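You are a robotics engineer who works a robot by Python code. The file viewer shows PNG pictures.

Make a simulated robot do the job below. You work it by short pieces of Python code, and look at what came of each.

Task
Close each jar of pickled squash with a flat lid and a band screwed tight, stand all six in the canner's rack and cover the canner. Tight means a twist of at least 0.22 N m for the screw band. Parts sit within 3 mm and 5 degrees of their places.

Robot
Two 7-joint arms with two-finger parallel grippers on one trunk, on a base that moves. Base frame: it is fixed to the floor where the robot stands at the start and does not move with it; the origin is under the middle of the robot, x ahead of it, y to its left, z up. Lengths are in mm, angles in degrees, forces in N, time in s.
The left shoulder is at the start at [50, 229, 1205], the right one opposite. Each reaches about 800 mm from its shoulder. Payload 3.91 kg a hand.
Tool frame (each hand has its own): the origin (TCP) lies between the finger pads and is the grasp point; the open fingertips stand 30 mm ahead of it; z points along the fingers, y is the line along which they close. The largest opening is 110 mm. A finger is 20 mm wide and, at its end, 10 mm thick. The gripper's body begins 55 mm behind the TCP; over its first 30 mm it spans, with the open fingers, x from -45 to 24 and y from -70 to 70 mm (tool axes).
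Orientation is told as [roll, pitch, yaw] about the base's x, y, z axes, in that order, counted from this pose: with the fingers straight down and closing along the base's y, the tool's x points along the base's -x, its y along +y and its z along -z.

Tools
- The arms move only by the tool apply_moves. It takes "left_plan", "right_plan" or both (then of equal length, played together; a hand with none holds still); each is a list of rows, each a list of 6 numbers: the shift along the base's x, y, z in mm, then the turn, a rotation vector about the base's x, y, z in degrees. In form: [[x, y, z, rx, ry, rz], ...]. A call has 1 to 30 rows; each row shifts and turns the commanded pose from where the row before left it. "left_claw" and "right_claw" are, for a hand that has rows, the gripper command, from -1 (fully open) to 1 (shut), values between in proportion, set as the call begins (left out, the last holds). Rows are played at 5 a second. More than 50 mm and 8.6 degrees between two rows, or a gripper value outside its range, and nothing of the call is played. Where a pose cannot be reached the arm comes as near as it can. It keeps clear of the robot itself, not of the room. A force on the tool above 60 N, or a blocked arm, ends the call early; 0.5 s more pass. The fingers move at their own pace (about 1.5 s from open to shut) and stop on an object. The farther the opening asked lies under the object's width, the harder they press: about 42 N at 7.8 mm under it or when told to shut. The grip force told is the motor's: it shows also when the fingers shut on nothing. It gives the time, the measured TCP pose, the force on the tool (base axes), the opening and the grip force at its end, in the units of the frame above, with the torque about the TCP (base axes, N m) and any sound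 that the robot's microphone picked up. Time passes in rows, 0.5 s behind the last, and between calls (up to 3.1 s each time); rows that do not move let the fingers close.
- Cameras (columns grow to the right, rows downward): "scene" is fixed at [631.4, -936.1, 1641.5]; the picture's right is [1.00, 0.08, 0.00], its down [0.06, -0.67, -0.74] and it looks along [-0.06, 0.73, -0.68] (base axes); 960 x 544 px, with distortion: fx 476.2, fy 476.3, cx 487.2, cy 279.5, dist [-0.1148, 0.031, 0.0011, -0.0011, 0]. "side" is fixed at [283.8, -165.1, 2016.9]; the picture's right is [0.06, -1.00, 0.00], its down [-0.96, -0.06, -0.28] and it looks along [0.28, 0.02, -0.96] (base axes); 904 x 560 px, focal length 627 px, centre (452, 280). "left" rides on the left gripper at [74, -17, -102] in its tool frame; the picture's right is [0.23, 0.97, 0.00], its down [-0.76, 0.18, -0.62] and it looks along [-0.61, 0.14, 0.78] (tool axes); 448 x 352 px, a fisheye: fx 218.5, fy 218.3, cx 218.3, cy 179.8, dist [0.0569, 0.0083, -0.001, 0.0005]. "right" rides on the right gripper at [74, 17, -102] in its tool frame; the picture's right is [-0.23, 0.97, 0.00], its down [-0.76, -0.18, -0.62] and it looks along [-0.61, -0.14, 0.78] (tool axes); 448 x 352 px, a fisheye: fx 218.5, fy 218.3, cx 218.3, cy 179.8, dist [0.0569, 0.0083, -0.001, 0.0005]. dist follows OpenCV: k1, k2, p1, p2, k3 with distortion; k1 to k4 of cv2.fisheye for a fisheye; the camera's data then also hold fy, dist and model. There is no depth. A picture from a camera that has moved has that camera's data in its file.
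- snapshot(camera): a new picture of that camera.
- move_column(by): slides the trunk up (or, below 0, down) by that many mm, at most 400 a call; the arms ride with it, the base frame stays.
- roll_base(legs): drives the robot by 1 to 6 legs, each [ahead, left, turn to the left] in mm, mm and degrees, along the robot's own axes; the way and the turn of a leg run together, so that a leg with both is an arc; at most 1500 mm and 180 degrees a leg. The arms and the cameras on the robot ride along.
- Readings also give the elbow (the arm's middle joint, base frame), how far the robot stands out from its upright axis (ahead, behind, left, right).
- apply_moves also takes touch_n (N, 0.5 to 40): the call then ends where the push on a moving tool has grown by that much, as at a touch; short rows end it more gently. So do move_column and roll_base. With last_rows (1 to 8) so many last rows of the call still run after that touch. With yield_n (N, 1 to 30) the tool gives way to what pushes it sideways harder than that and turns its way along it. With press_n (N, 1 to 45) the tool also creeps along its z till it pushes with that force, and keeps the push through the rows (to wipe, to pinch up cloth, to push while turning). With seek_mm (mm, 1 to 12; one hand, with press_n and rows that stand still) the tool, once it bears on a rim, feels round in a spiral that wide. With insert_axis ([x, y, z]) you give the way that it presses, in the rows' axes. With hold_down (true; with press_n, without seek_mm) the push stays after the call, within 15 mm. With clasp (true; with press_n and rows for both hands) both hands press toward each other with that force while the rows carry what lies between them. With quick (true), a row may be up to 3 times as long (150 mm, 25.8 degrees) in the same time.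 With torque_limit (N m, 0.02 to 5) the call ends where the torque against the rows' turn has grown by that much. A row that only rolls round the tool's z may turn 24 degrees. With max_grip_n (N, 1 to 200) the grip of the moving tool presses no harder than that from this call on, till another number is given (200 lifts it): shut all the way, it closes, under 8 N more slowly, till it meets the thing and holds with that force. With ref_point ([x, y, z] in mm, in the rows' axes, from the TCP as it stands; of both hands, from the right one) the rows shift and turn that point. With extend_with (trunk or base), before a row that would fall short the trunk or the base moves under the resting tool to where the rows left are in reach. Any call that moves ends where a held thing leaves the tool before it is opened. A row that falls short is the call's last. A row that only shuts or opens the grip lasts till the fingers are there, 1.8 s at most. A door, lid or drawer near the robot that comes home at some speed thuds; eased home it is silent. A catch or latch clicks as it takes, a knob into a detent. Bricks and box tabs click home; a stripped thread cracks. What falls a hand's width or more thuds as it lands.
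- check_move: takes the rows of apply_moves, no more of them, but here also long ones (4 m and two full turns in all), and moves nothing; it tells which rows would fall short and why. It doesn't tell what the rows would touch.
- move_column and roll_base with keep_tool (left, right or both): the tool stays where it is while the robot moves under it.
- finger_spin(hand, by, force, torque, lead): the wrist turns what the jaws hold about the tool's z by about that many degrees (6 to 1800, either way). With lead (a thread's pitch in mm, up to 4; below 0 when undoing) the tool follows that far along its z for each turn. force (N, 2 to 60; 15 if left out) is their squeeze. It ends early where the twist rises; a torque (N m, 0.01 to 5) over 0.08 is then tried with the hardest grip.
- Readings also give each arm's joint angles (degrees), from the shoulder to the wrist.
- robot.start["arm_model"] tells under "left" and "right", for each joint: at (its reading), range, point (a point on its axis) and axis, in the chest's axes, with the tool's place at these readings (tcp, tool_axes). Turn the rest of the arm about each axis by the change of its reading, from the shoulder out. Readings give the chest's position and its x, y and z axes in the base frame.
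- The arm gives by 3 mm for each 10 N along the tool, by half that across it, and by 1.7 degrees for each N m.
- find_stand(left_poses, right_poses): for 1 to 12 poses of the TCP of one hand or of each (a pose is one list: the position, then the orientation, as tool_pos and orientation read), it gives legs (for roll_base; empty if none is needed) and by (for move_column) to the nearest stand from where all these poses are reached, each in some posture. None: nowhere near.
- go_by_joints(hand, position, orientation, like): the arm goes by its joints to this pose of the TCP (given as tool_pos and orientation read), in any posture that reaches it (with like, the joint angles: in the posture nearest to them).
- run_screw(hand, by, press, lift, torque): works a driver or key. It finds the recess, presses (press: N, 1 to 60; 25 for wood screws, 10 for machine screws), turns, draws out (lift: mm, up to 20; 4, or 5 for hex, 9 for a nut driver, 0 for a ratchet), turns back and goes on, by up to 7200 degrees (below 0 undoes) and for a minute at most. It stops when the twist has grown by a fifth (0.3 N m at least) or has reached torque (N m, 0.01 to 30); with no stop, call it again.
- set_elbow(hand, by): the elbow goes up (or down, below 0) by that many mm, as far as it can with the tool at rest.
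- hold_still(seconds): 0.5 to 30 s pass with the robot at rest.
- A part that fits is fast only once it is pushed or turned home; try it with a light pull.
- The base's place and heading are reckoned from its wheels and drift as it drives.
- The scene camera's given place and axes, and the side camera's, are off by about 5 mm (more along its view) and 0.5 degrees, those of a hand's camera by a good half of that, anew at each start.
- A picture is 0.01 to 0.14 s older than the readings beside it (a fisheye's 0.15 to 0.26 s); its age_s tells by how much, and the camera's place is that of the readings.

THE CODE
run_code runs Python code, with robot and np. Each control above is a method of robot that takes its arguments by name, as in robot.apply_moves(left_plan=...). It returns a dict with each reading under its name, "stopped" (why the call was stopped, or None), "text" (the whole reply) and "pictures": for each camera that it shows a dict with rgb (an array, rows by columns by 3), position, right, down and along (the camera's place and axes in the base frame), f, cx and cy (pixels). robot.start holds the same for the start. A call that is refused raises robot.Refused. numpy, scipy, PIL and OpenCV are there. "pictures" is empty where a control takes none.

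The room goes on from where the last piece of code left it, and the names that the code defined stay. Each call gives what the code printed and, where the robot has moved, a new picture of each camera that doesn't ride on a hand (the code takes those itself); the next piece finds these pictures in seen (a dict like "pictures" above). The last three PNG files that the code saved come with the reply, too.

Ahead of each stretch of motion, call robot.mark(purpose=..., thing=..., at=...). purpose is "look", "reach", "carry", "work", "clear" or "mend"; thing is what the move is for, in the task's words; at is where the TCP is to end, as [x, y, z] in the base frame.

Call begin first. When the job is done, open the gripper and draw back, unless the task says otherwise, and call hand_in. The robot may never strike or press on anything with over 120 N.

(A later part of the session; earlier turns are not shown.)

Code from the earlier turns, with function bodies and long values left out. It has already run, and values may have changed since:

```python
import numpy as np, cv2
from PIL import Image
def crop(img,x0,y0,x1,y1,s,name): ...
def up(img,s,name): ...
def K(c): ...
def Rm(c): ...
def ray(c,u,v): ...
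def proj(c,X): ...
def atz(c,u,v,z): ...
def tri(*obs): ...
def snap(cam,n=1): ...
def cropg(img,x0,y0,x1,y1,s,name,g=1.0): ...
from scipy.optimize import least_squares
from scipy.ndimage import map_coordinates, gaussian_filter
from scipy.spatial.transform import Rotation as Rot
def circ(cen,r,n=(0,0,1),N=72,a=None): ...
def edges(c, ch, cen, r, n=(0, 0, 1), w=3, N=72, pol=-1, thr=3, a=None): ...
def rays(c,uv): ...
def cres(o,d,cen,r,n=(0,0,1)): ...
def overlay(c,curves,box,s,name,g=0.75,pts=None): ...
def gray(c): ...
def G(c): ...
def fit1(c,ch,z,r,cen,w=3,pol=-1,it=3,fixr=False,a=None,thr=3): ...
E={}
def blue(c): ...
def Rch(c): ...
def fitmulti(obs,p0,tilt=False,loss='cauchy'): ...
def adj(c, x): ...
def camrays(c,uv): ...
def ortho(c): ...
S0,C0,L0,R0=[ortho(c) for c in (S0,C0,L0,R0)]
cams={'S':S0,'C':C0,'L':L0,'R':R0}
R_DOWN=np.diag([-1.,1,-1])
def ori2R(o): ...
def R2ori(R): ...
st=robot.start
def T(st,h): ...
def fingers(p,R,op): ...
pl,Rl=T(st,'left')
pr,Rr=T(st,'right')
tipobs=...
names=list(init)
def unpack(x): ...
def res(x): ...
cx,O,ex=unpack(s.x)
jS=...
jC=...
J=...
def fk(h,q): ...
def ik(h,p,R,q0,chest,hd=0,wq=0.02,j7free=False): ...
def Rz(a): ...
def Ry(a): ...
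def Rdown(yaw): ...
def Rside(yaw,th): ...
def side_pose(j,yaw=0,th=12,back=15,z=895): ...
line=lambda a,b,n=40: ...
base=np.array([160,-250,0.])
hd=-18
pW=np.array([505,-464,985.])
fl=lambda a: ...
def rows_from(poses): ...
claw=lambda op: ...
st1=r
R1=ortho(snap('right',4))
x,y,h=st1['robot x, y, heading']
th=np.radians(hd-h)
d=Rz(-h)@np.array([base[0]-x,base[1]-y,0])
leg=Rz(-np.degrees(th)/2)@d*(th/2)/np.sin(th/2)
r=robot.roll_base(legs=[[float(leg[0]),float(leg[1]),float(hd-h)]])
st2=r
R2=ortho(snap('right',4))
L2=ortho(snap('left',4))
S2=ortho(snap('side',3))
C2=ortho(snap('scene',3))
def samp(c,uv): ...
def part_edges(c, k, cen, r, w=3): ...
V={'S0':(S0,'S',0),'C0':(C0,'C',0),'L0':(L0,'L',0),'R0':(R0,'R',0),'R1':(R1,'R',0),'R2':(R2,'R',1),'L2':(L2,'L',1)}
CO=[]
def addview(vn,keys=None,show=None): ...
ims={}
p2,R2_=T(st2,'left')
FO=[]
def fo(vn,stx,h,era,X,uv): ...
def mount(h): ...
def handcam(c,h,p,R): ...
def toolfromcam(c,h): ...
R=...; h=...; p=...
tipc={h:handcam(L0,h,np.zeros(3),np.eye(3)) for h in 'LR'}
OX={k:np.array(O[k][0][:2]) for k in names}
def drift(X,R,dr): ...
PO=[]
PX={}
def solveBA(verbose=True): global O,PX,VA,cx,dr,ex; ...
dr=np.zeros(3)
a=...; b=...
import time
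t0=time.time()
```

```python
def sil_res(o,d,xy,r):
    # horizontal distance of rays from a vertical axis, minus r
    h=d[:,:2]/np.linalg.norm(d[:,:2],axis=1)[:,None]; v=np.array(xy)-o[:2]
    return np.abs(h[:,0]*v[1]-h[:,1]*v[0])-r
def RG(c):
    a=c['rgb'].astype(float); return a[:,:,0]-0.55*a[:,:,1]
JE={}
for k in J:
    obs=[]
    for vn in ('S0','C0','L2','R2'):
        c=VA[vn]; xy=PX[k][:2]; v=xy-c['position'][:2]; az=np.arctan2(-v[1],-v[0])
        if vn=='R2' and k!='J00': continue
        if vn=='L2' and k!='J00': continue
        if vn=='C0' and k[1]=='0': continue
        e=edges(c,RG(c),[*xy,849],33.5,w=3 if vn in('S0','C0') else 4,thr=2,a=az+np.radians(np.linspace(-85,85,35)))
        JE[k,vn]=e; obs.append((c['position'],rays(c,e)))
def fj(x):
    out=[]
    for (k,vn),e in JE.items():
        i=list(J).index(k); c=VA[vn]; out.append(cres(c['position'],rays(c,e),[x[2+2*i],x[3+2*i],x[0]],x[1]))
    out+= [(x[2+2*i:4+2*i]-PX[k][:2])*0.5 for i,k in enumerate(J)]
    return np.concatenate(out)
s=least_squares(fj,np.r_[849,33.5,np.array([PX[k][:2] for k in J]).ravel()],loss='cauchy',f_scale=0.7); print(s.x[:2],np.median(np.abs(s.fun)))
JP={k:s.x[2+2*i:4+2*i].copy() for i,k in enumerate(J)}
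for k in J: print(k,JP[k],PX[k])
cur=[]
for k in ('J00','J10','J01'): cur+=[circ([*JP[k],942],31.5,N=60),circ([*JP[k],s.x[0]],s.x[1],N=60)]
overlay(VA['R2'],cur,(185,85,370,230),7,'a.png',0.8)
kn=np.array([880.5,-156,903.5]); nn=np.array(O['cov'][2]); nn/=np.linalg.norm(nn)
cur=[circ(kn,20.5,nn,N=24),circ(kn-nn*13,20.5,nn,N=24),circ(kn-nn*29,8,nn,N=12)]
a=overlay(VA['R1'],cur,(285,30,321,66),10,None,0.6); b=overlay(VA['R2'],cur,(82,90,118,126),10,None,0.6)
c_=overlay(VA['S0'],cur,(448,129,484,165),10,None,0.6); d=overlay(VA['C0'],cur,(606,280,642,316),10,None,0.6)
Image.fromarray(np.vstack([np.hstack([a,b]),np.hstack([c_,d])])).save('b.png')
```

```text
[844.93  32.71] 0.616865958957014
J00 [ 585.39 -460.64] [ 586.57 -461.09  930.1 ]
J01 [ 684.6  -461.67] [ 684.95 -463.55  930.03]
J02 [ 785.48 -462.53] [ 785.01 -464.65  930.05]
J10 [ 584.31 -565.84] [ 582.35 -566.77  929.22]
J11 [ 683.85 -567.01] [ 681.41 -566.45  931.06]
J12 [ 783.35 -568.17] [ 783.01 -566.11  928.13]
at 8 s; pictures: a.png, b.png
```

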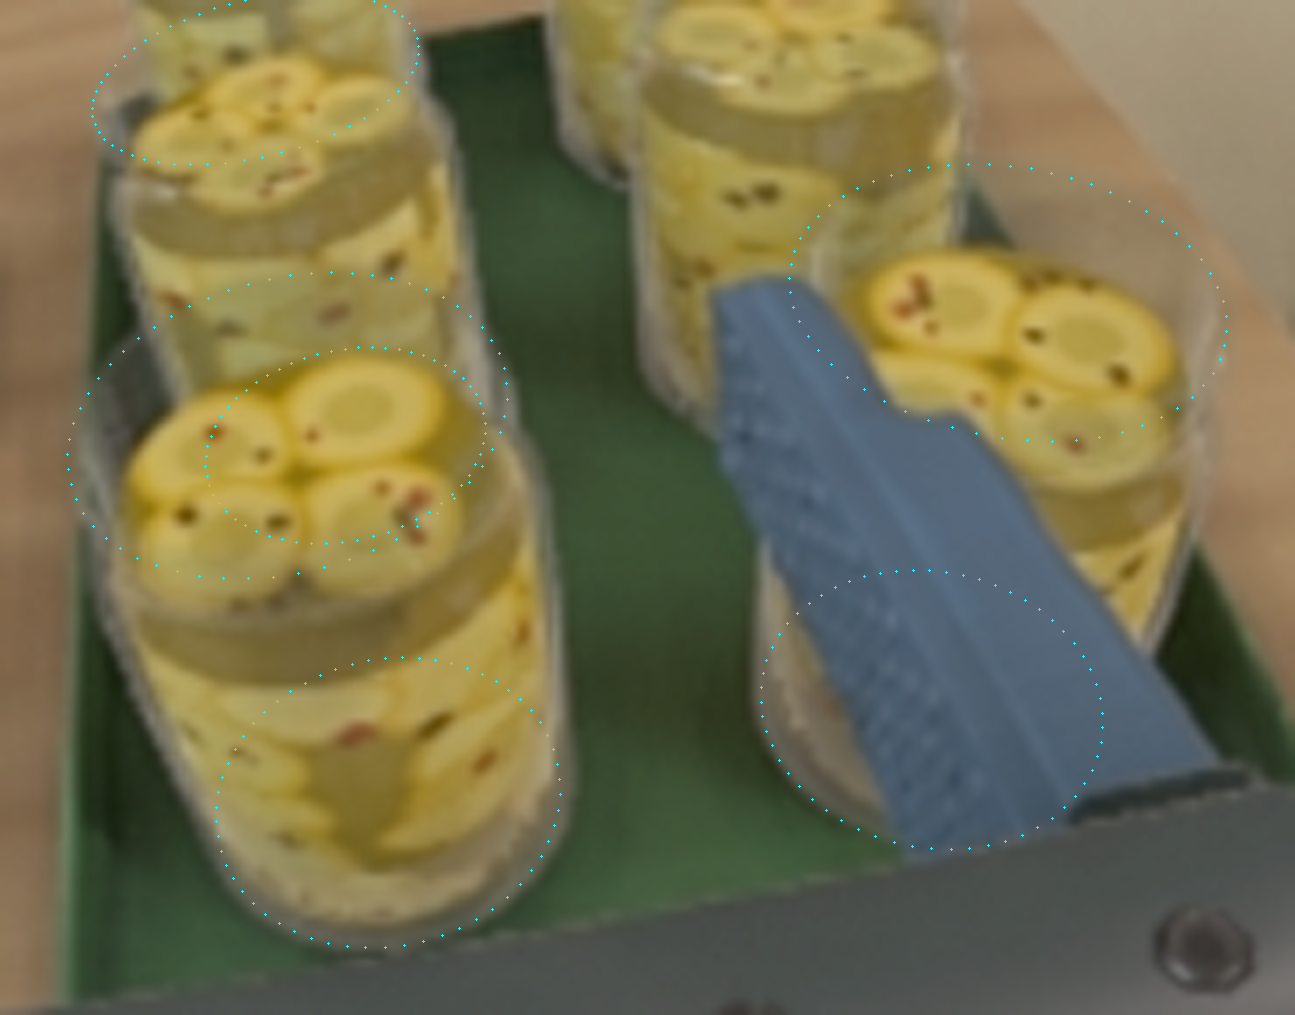

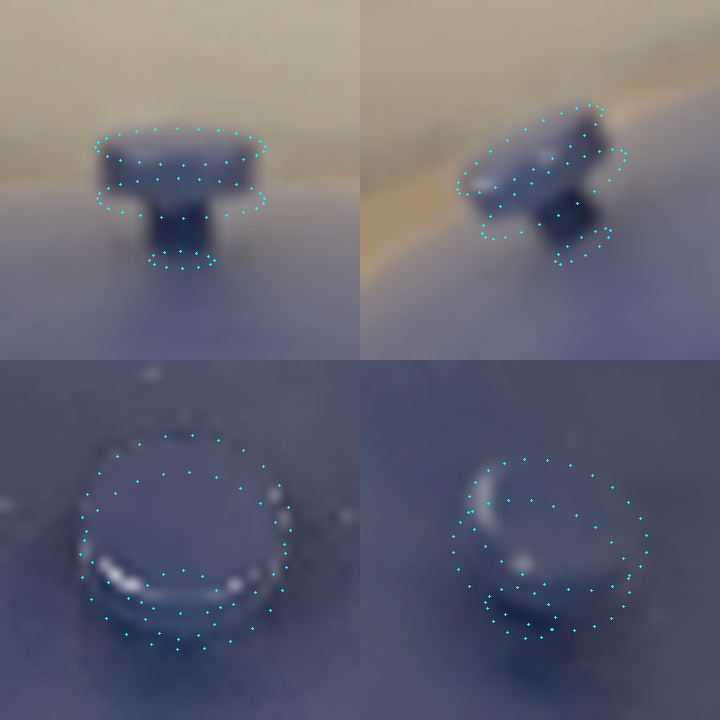

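```python
from scipy.spatial.transform import Slerp
CMD={'left':list(T(st2,'left')),'right':list(T(st2,'right'))}
last=st2
def resync(h):
    CMD[h]=list(T(last,h))
def dense(h,wps,start=None,blend=30):
    # wps: list of (p,R); corners rounded; orientation spread by given waypoints (each step <180 deg)
    P_=[np.array((start or CMD[h])[0],float)]+[np.array(w[0],float) for w in wps]
    Rs=[(start or CMD[h])[1]]+[w[1] for w in wps]
    n=len(P_)-1; u=np.linspace(0,n,n*200+1); Pa=np.array(P_)
    X=np.stack([np.interp(u,np.arange(n+1),Pa[:,i]) for i in range(3)],1)
    for i in range(1,n):
        b=wps[i-1][2] if len(wps[i-1])>2 else blend
        la=np.linalg.norm(P_[i]-P_[i-1]); lb=np.linalg.norm(P_[i+1]-P_[i])
        if la<1e-6 or lb<1e-6 or b<=0: continue
        fa=min(0.5,b/la); fb=min(0.5,b/lb)
        A=P_[i]+(P_[i-1]-P_[i])*fa; B=P_[i]+(P_[i+1]-P_[i])*fb
        m=(u>=i-fa)&(u<=i+fb); t=np.where(u[m]<=i,0.5*(u[m]-(i-fa))/fa,0.5+0.5*(u[m]-i)/fb)[:,None]
        X[m]=(1-t)**2*A+2*t*(1-t)*P_[i]+t**2*B
    RR=Slerp(np.arange(n+1),Rot.from_matrix(np.array(Rs)))(u)
    return X,RR
def plan(h,wps,v=42,w=8.0,n=None,blend=30,start=None,ease=2.0):
    X,RR=dense(h,wps,start,blend)
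    ds=np.linalg.norm(np.diff(X,axis=0),axis=1); da=np.degrees((RR[1:]*RR[:-1].inv()).magnitude())
    cum=np.r_[0,np.cumsum(np.maximum(np.maximum(ds/v,da/w),1e-9))]; tot=cum[-1]
    def prof(N):
        i=np.arange(N)+0.5; s=np.minimum(1,np.minimum(i,N-i)/ease+0.12); return s
    N=1
    while prof(N).sum()<tot: N+=1
    if n: N=max(N,n)
    s=np.r_[0,np.cumsum(prof(N))]; s=s/s[-1]*tot
    idx=np.interp(s,cum,np.arange(len(cum)))
    Xs=np.stack([np.interp(idx,np.arange(len(X)),X[:,i]) for i in range(3)],1); Rs=Slerp(np.arange(len(X)),RR)(np.clip(idx,0,len(X)-1))
    return [fl(np.r_[Xs[i+1]-Xs[i],np.degrees((Rs[i+1]*Rs[i].inv()).as_rotvec())]) for i in range(N)]
Z=[0.]*6
def short(r):
    s=f"t{r['time']} stopped={r['stopped']}"
    for h in ('left','right'):
        s+=f"\n {h[0]} {r[h+'_tool_pos']} {r[h+'_orientation']} F{r[h+'_contact_force']} T{r[h+'_torque']} op{r[h+'_opening']} g{r[h+'_grasp_force']} q{np.round(r[h+'_joint angles']).astype(int).tolist()}"
    known=('time','left_','right_','trunk travel','robot x','stands out','chest','left joints','right joints')
    extra=[l for l in r['text'].split('\n') if l and not l.startswith(known)]
    return s+f" chestz {r['chest position'][2]}"+(''.join('\n  ! '+l for l in extra))
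def play(L=None,R=None,lc=None,rc=None,quiet=False,**kw):
    global last
    n=max(len(L or []),len(R or [])); a={}
    if L is not None: a['left_plan']=list(L)+[Z]*(n-len(L))
    if R is not None: a['right_plan']=list(R)+[Z]*(n-len(R))
    if lc is not None: a['left_claw']=lc
    if rc is not None: a['right_claw']=rc
    r=robot.apply_moves(**a,**kw); last=r
    for h,rows_ in (('left',L),('right',R)):
        if rows_ is None: continue
        if r['stopped'] or 'press_n' in kw or 'yield_n' in kw: resync(h)
        else:
            for w in rows_:
                CMD[h][0]=CMD[h][0]+np.array(w[:3]); CMD[h][1]=Rot.from_rotvec(np.radians(w[3:])).as_matrix()@CMD[h][1]
    if not quiet: print(short(r))
    return r
def chk(L=None,R=None):
    a={}; n=max(len(L or []),len(R or []))
    if L is not None: a['left_plan']=list(L)+[Z]*(n-len(L))
    if R is not None: a['right_plan']=list(R)+[Z]*(n-len(R))
    t=robot.check_move(**a)['text']; ok=t.strip()=='every row is in reach'
    if not ok: print('CHECK:',t)
    return ok
RK=Rz(-10)@Ry(-22)@R_DOWN; kc=np.array([880,-155.5,899.]); pK=kc-18*RK[:,2]
RJ=Rside(0,12)
def jar_tcp(xy,z=896): return np.array([xy[0],xy[1],z])-15*RJ[:,2]
Lr=plan('left',[(pK-130*RK[:,2]+[-30,-10,0],RK),(pK-45*RK[:,2],RK)],blend=70)
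Rr_=plan('right',[(jar_tcp(JP['J00'])+[-35,0,12],RJ),(jar_tcp(JP['J00']),RJ)],v=16,n=len(Lr))
print(len(Lr),len(Rr_),pK)
if chk(Lr,Rr_):
    robot.mark(purpose='reach',thing="canner's cover (to shift it off the lids) and the first jar",at=fl(pK))
    play(Lr,Rr_,lc=claw(68))
    L3=ortho(snap('left',3)); R3=ortho(snap('right',3)); st3=last
    up(L3['rgb'],2.5,'a.png'); up(R3['rgb'],2.5,'b.png')
```

```text
13 13 [ 873.36 -154.33  915.69]
t11.1 stopped=None
 l [858.4, -150.6, 957.1] [-0.2, -21.9, -10.1] F[0.2, -0.2, -0.4] T[0.02, -0.01, 0.03] op68.5 g0.1 q[89, 42, -102, 70, -101, 60, -139]
 r [571.1, -462.3, 898.3] [-0.7, 78.0, 179.6] F[-0.1, 0.0, -0.8] T[-0.02, -0.02, -0.04] op91.8 g0.1 q[10, 32, -53, 114, -41, -42, -109] chestz 1202.0
at 11 s; pictures: scene, side, a.png, b.png
```

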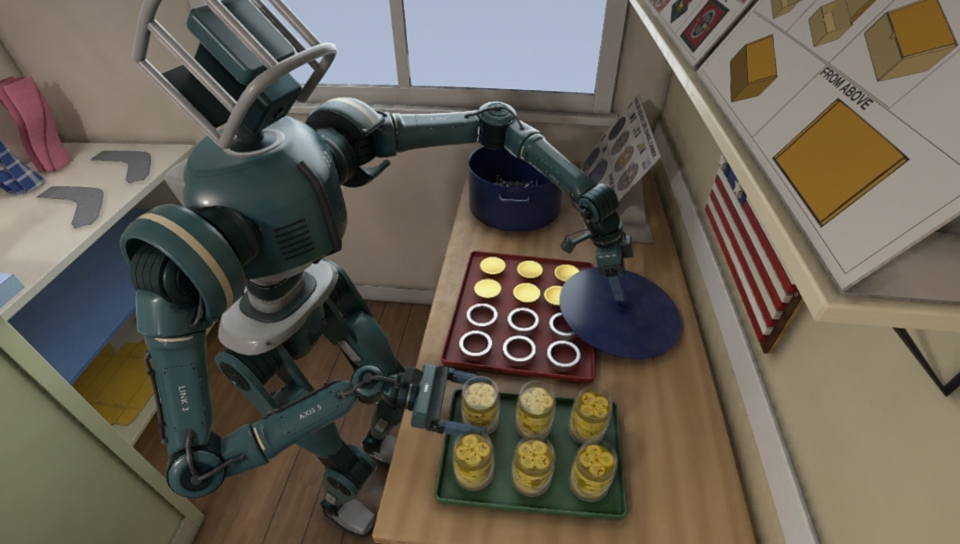

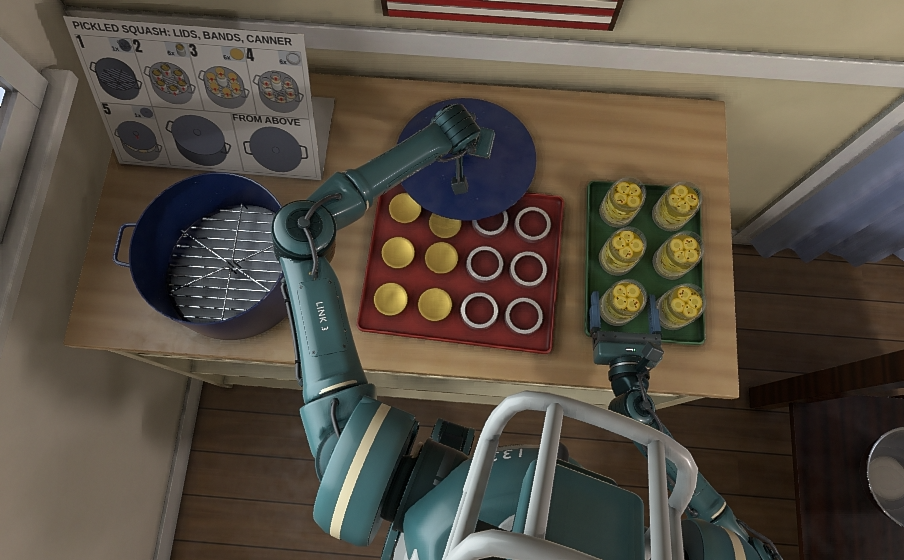

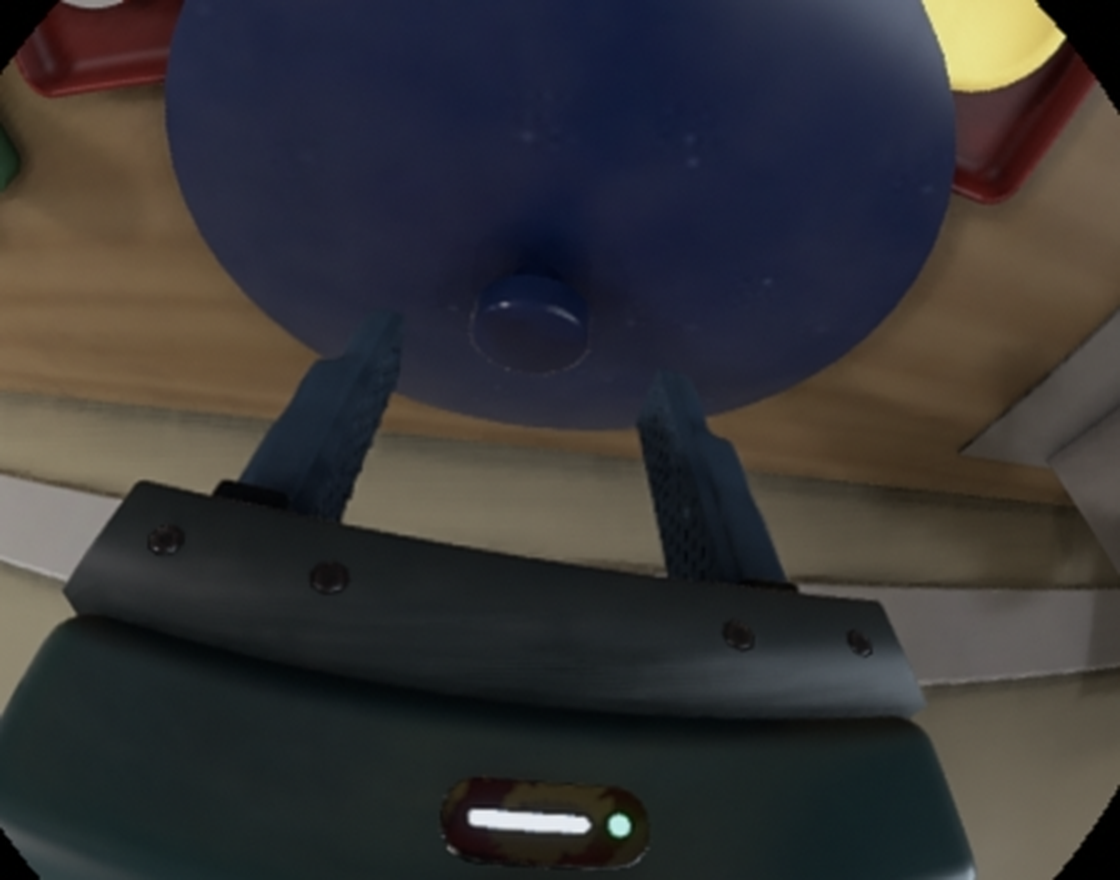

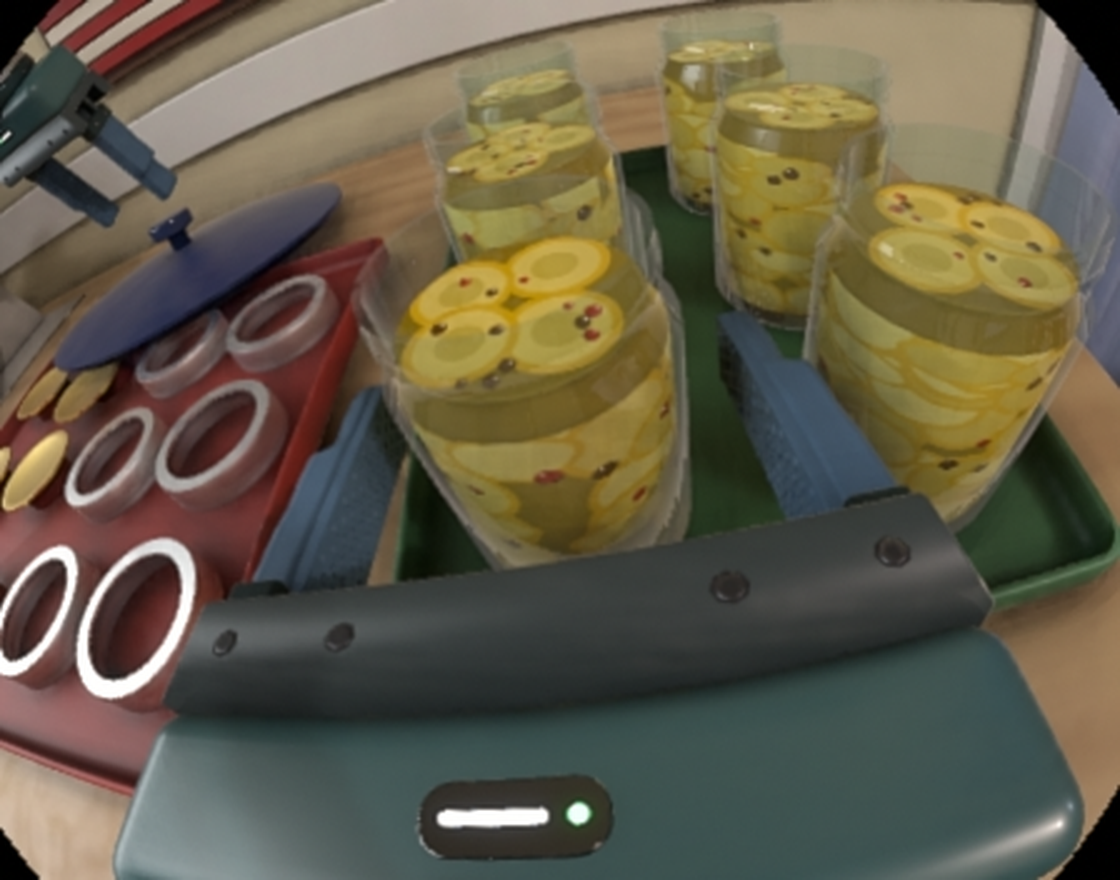

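```python
def hc(c,h): return adj(c,cx[h])
L3a=hc(L3,'L'); R3a=hc(R3,'R')
kn=np.array([880.5,-155.7,905])
overlay(L3a,[circ(kn,20,nn,N=36),circ(kn-nn*11,20,nn,N=36),circ(O['cov'][0],O['cov'][1],O['cov'][2],N=200)],(55,0,395,200),4,'a.png',0.5)
cur=[]
for k in ('J00','J10'): cur+=[circ([*JP[k],942],31.5,N=90),circ([*JP[k],900],34,N=90)]
overlay(R3a,cur,(120,30,448,240),4,'b.png',0.8)
for h,c,hh in (('left',L3,'L'),('right',R3,'R')): print(CMD[h][0],T(last,h)[0],toolfromcam(c,hh)[0])
```

```text
[ 856.76 -151.4   957.41] [ 858.4 -150.6  957.1] [ 857.2  -151.56  958.25]
[ 570.72 -460.64  899.12] [ 571.1 -462.3  898.3] [ 571.65 -463.28  899.21]
at 11 s; pictures: a.png, b.png
```

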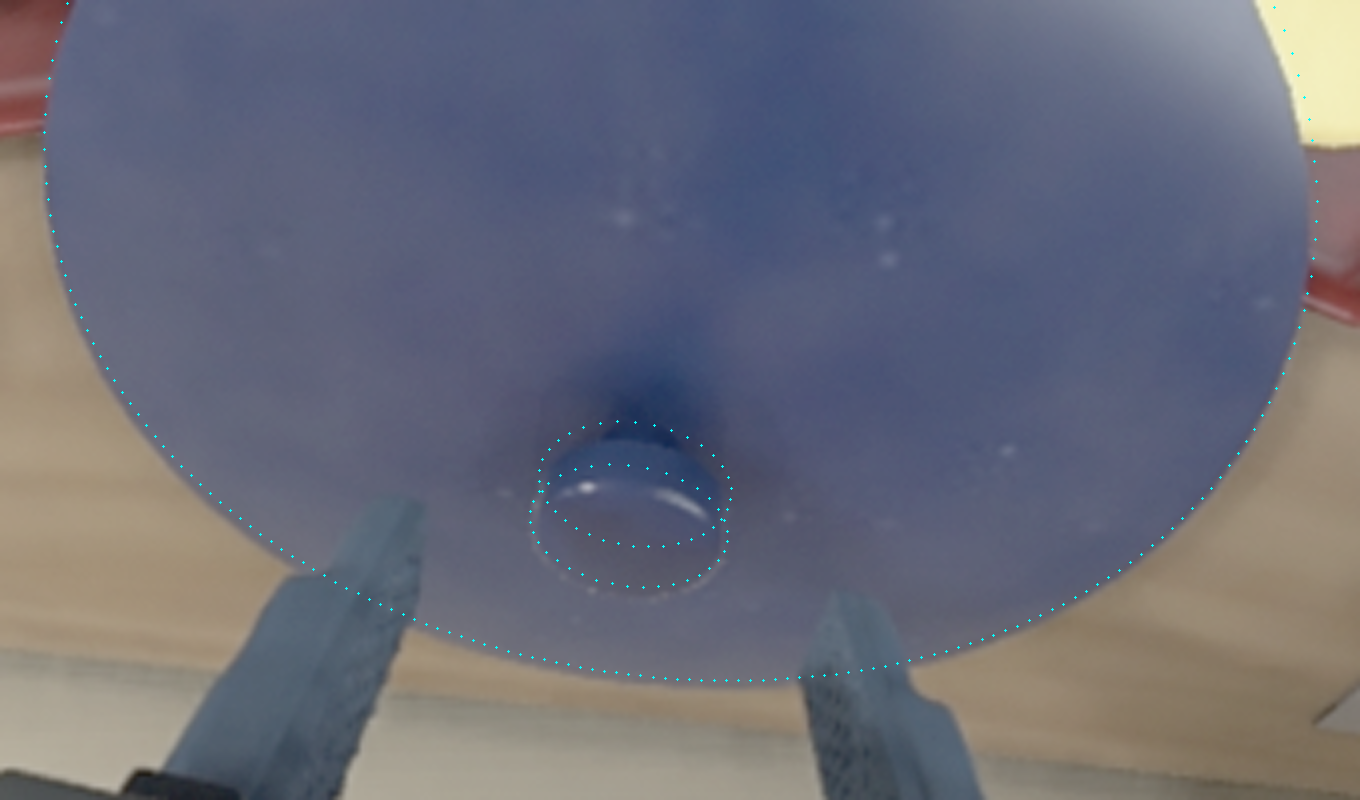

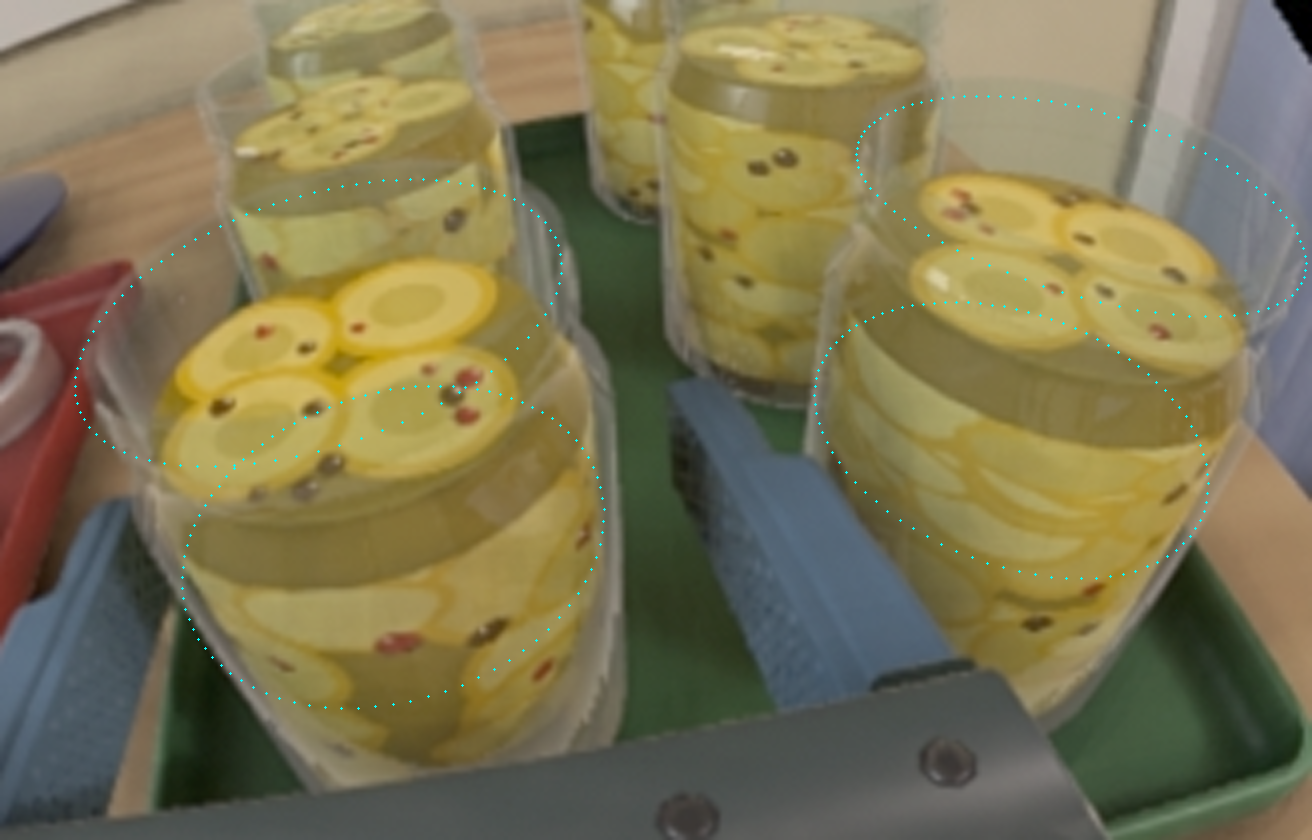

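```python
CMD['right'][0]=np.array([571.2,-462.4,898.8]); CMD['left'][0]=np.array([857.4,-151.2,957.6])
kc=np.array([882,-156.0,899.5]); pK=kc-18*RK[:,2]
Lr=plan('left',[(pK,RK)],v=20); Rr_=plan('right',[(jar_tcp([585.6,-461]),RJ)],v=5)
robot.mark(purpose='reach',thing="canner's cover and the first jar",at=fl(pK))
play(Lr,Rr_)
play([Z,Z],[Z,Z],lc=1.0,rc=1.0)
pK2=pK+[0,0,20]
robot.mark(purpose='carry',thing="canner's cover, back off the lids and bands",at=fl(pK+[38,20,0]))
play(plan('left',[(pK2,RK)],v=7))
L4=ortho(snap('left',3)); R4=ortho(snap('right',3)); st4=last
up(L4['rgb'],2.5,'a.png'); up(R4['rgb'],2.5,'b.png')
```

```text
t12.3 stopped=None
 l [875.6, -156.0, 914.7] [-0.3, -21.9, -10.1] F[-0.1, 0.2, -0.5] T[0.03, -0.02, -0.03] op68.5 g0.0 q[84, 37, -102, 60, -100, 56, -143]
 r [571.3, -461.9, 898.6] [-0.6, 78.0, 179.6] F[0.0, -0.5, 1.8] T[-0.01, 0.0, -0.02] op91.8 g0.1 q[10, 32, -53, 115, -41, -42, -109] chestz 1202.0
t13.5 stopped=None
 l [875.9, -156.3, 914.7] [-0.3, -22.1, -10.0] F[-0.2, 0.2, -1.0] T[-0.01, 0.06, 0.07] op38.7 g41.7 q[84, 37, -102, 60, -100, 56, -143]
 r [571.3, -461.5, 898.7] [-0.6, 78.0, 179.3] F[0.6, -0.8, -0.4] T[0.0, 0.01, -0.02] op68.2 g41.7 q[10, 32, -53, 114, -41, -42, -109] chestz 1202.0
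t15.0 stopped=None
 l [874.4, -154.8, 936.6] [-0.1, -21.9, -10.0] F[0.1, 0.4, -4.5] T[0.03, 0.01, -0.02] op38.7 g42.4 q[86, 38, -101, 62, -100, 58, -143]
 r [571.4, -461.5, 898.7] [-0.6, 78.0, 179.3] F[-1.3, -0.2, 0.7] T[0.01, 0.03, -0.01] op68.2 g42.1 q[10, 32, -53, 115, -41, -42, -109] chestz 1202.0
at 15 s; pictures: scene, side, a.png, b.png
```

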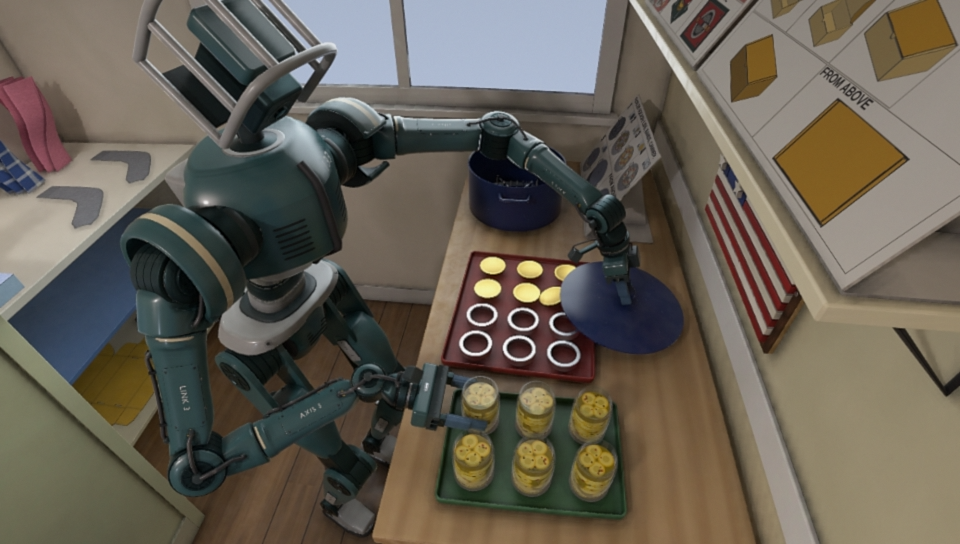

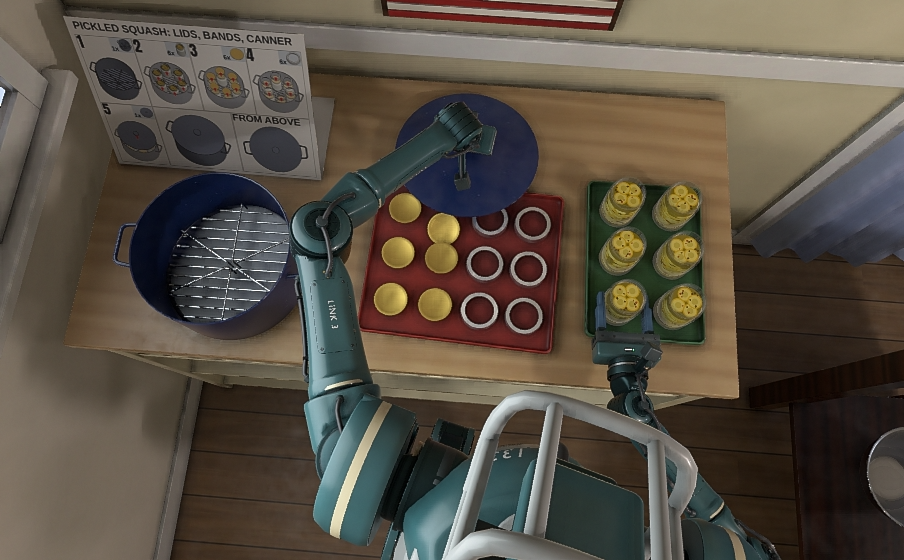

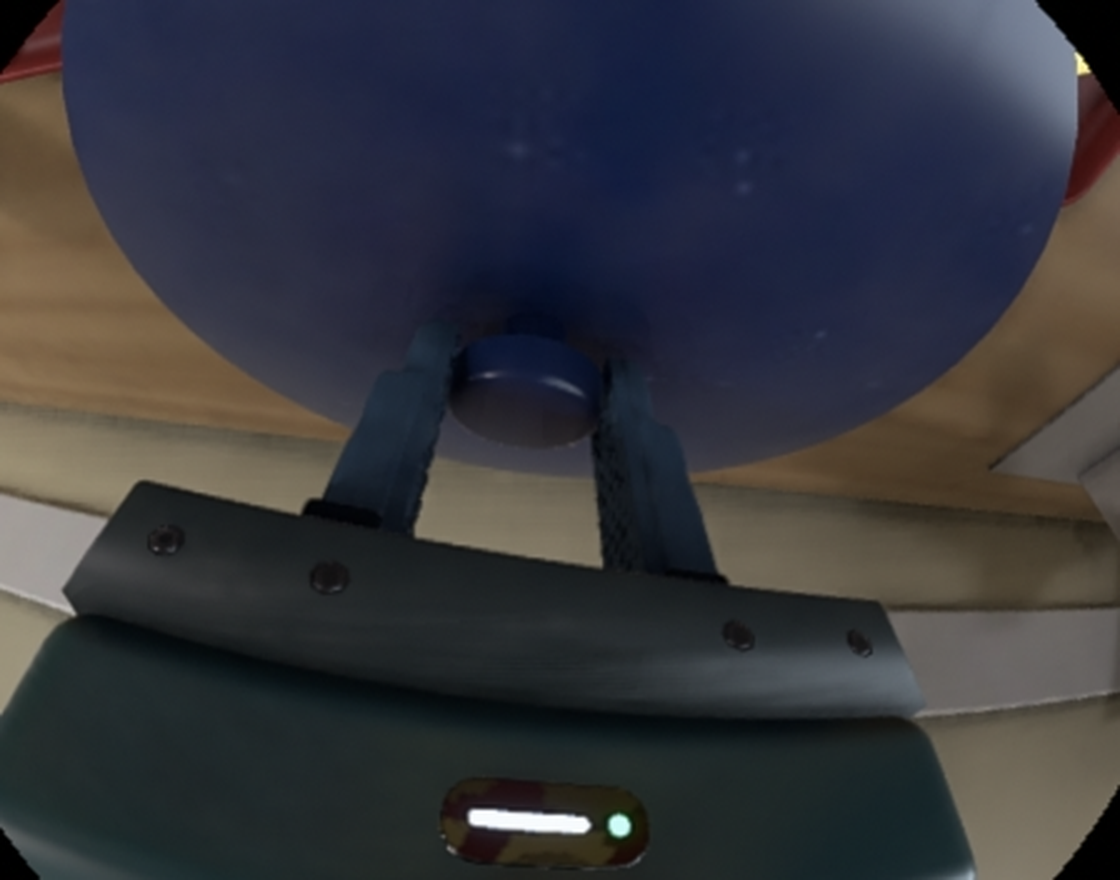

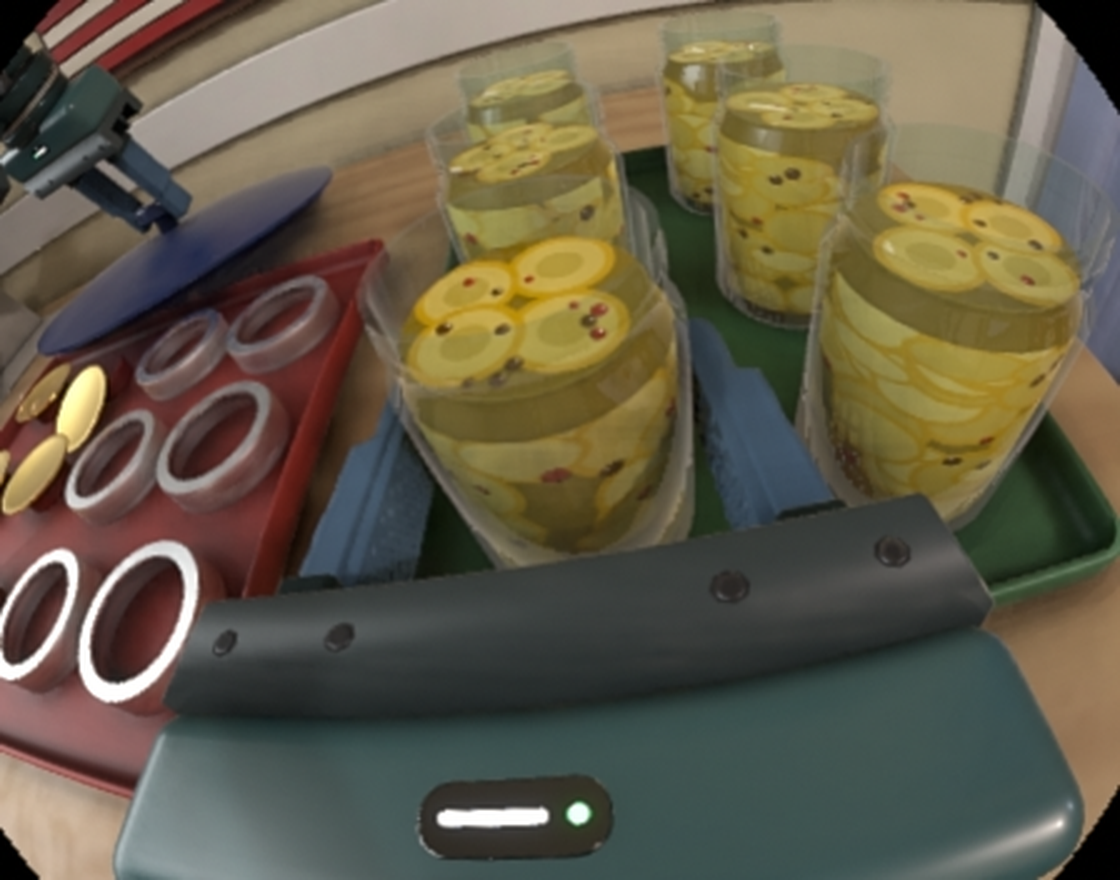

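```python
RK2=Ry(-1.4)@RK; kc2=kc+[38,18,0]
pA=kc2+[0,0,6]-18*RK2[:,2]
Lr=plan('left',[(pK2+[36,17,-2],RK2,12),(pA,RK2)],v=12)
if chk(Lr):
    play(Lr)
    play([[0,0,-2.5,0,0,0]]*5,touch_n=3.0)
    S5=ortho(snap('side',2)); cropg(S5['rgb'],360,70,570,290,5,'a.png',0.7)
```

```text
t16.5 stopped=None
 l [912.1, -138.1, 921.1] [0.3, -23.4, -10.3] F[-1.3, -0.4, -4.8] T[0.01, 0.03, 0.02] op38.7 g42.0 q[83, 33, -99, 47, -96, 55, -154]
 r [571.4, -461.5, 898.7] [-0.6, 78.0, 179.3] F[-0.4, -0.7, 1.4] T[-0.04, -0.03, -0.03] op68.2 g41.7 q[10, 32, -53, 115, -41, -42, -109] chestz 1202.0
t18.2 stopped=stopped in row 5 (left hand): the force on the tool changed by as much as was asked; the commanded pose now lies on the row's line, as far along as the tool got
 l [911.3, -137.3, 913.6] [-0.1, -23.5, -10.2] F[0.1, -0.3, -2.5] T[-0.02, -0.16, -0.06] op38.6 g42.0 q[82, 32, -99, 46, -96, 54, -154]
 r [571.4, -461.5, 898.7] [-0.5, 78.0, 179.3] F[0.5, -0.3, 0.9] T[-0.03, -0.03, 0.01] op68.2 g41.9 q[10, 32, -53, 115, -41, -42, -109] chestz 1202.0
  ! stopped in row 5 (left hand): the force on the tool changed by as much as was asked; the commanded pose now lies on the row's line, as far along as the tool got
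at 18 s; pictures: scene, side, a.png
```

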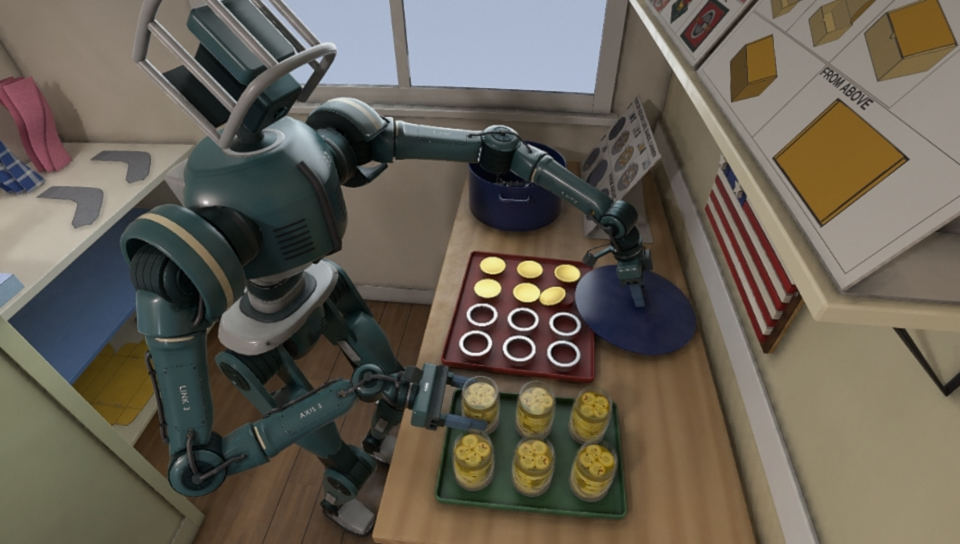

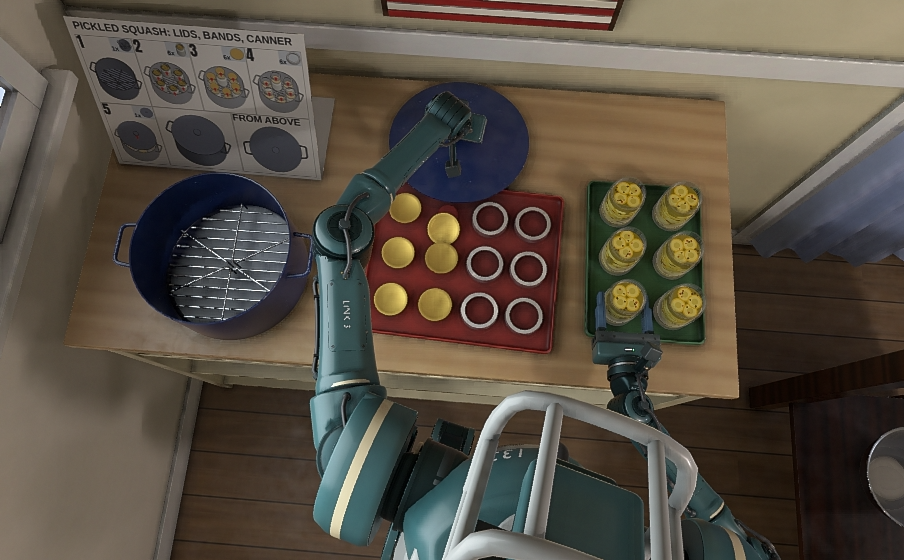

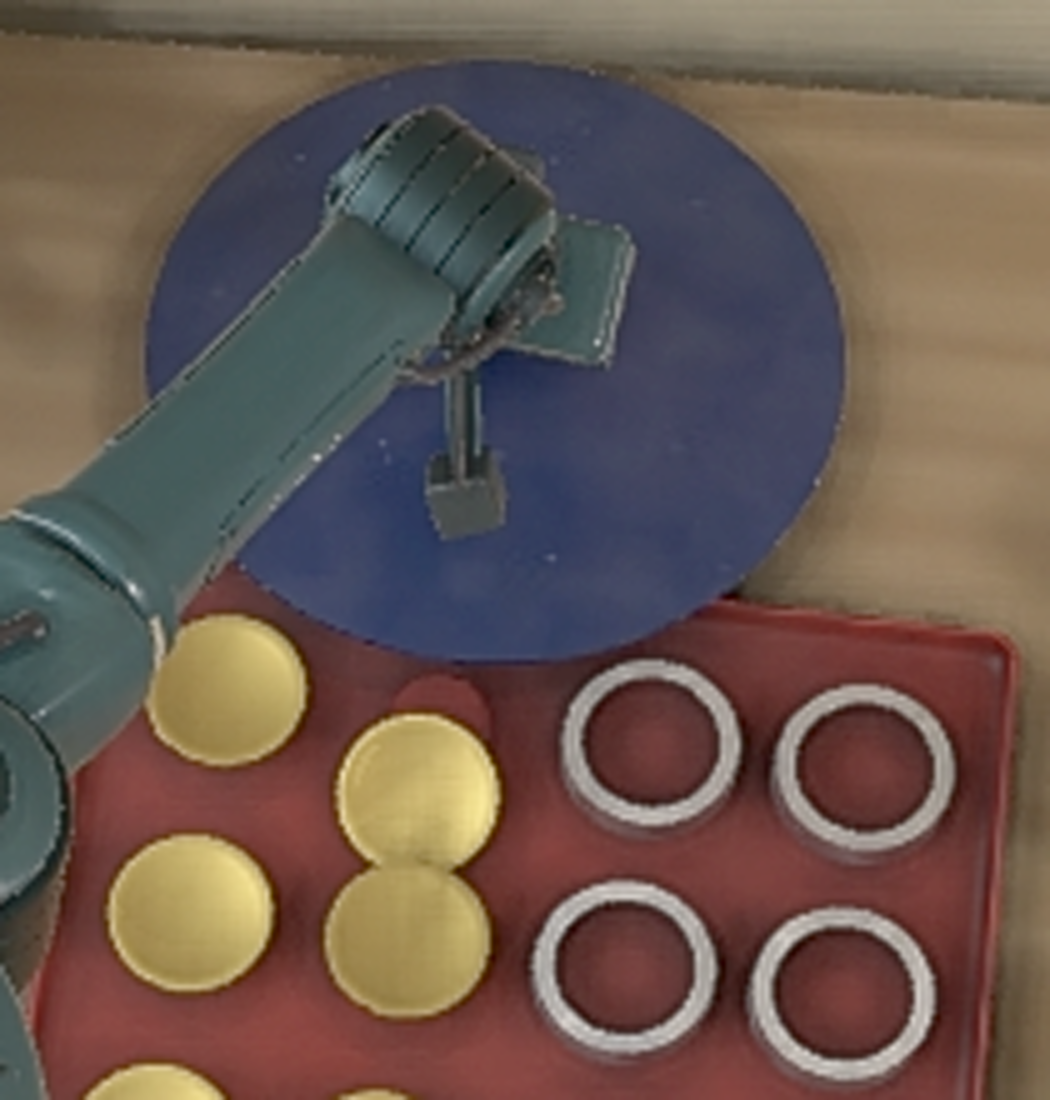

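```python
robot.mark(purpose='clear',thing="canner's cover",at=fl(CMD['left'][0]-45*RK2[:,2]))
play([[0,0,-1.5,0,0,0],Z],lc=claw(76))
def part_xy(k): return np.array(O[k][0][:2])
ZL=885.5
k='L11'; p=CMD['left'][0]
Lr=plan('left',[(p-55*RK2[:,2],RK2,25),(np.r_[part_xy(k)+[15,0],ZL+75],Rdown(42),35),(np.r_[part_xy(k),ZL+28],Rdown(42))])
print(len(Lr))
if chk(Lr):
    robot.mark(purpose='reach',thing='flat lid',at=fl(np.r_[part_xy(k),ZL]))
    play(Lr)
    L5=ortho(snap('left',3)); st5=last
    overlay(hc(L5,'L'),[circ(O[k][0],O[k][1],N=60) for k in names],(0,0,448,260),3,'a.png',0.8)
```

```text
t18.9 stopped=None
 l [912.1, -136.8, 913.4] [-0.1, -23.5, -9.7] F[0.9, 0.9, 0.6] T[0.02, -0.01, 0.0] op75.9 g0.0 q[82, 32, -99, 46, -96, 54, -154]
 r [571.4, -461.5, 898.7] [-0.5, 78.0, 179.3] F[0.7, 0.1, -0.3] T[0.0, -0.01, 0.0] op68.2 g42.1 q[10, 32, -53, 114, -41, -42, -109] chestz 1202.0
11
t21.6 stopped=None
 l [660.3, -119.8, 912.4] [0.3, 0.0, 42.0] F[-0.7, 0.6, -0.6] T[-0.01, -0.01, 0.06] op75.9 g0.0 q[85, 57, -102, 105, -97, 75, -72]
 r [571.4, -461.6, 898.7] [-0.5, 78.0, 179.3] F[0.6, 0.3, -0.5] T[0.0, 0.01, 0.0] op68.2 g41.6 q[9, 32, -53, 114, -42, -42, -108] chestz 1205.8
at 22 s; pictures: scene, side, a.png
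```

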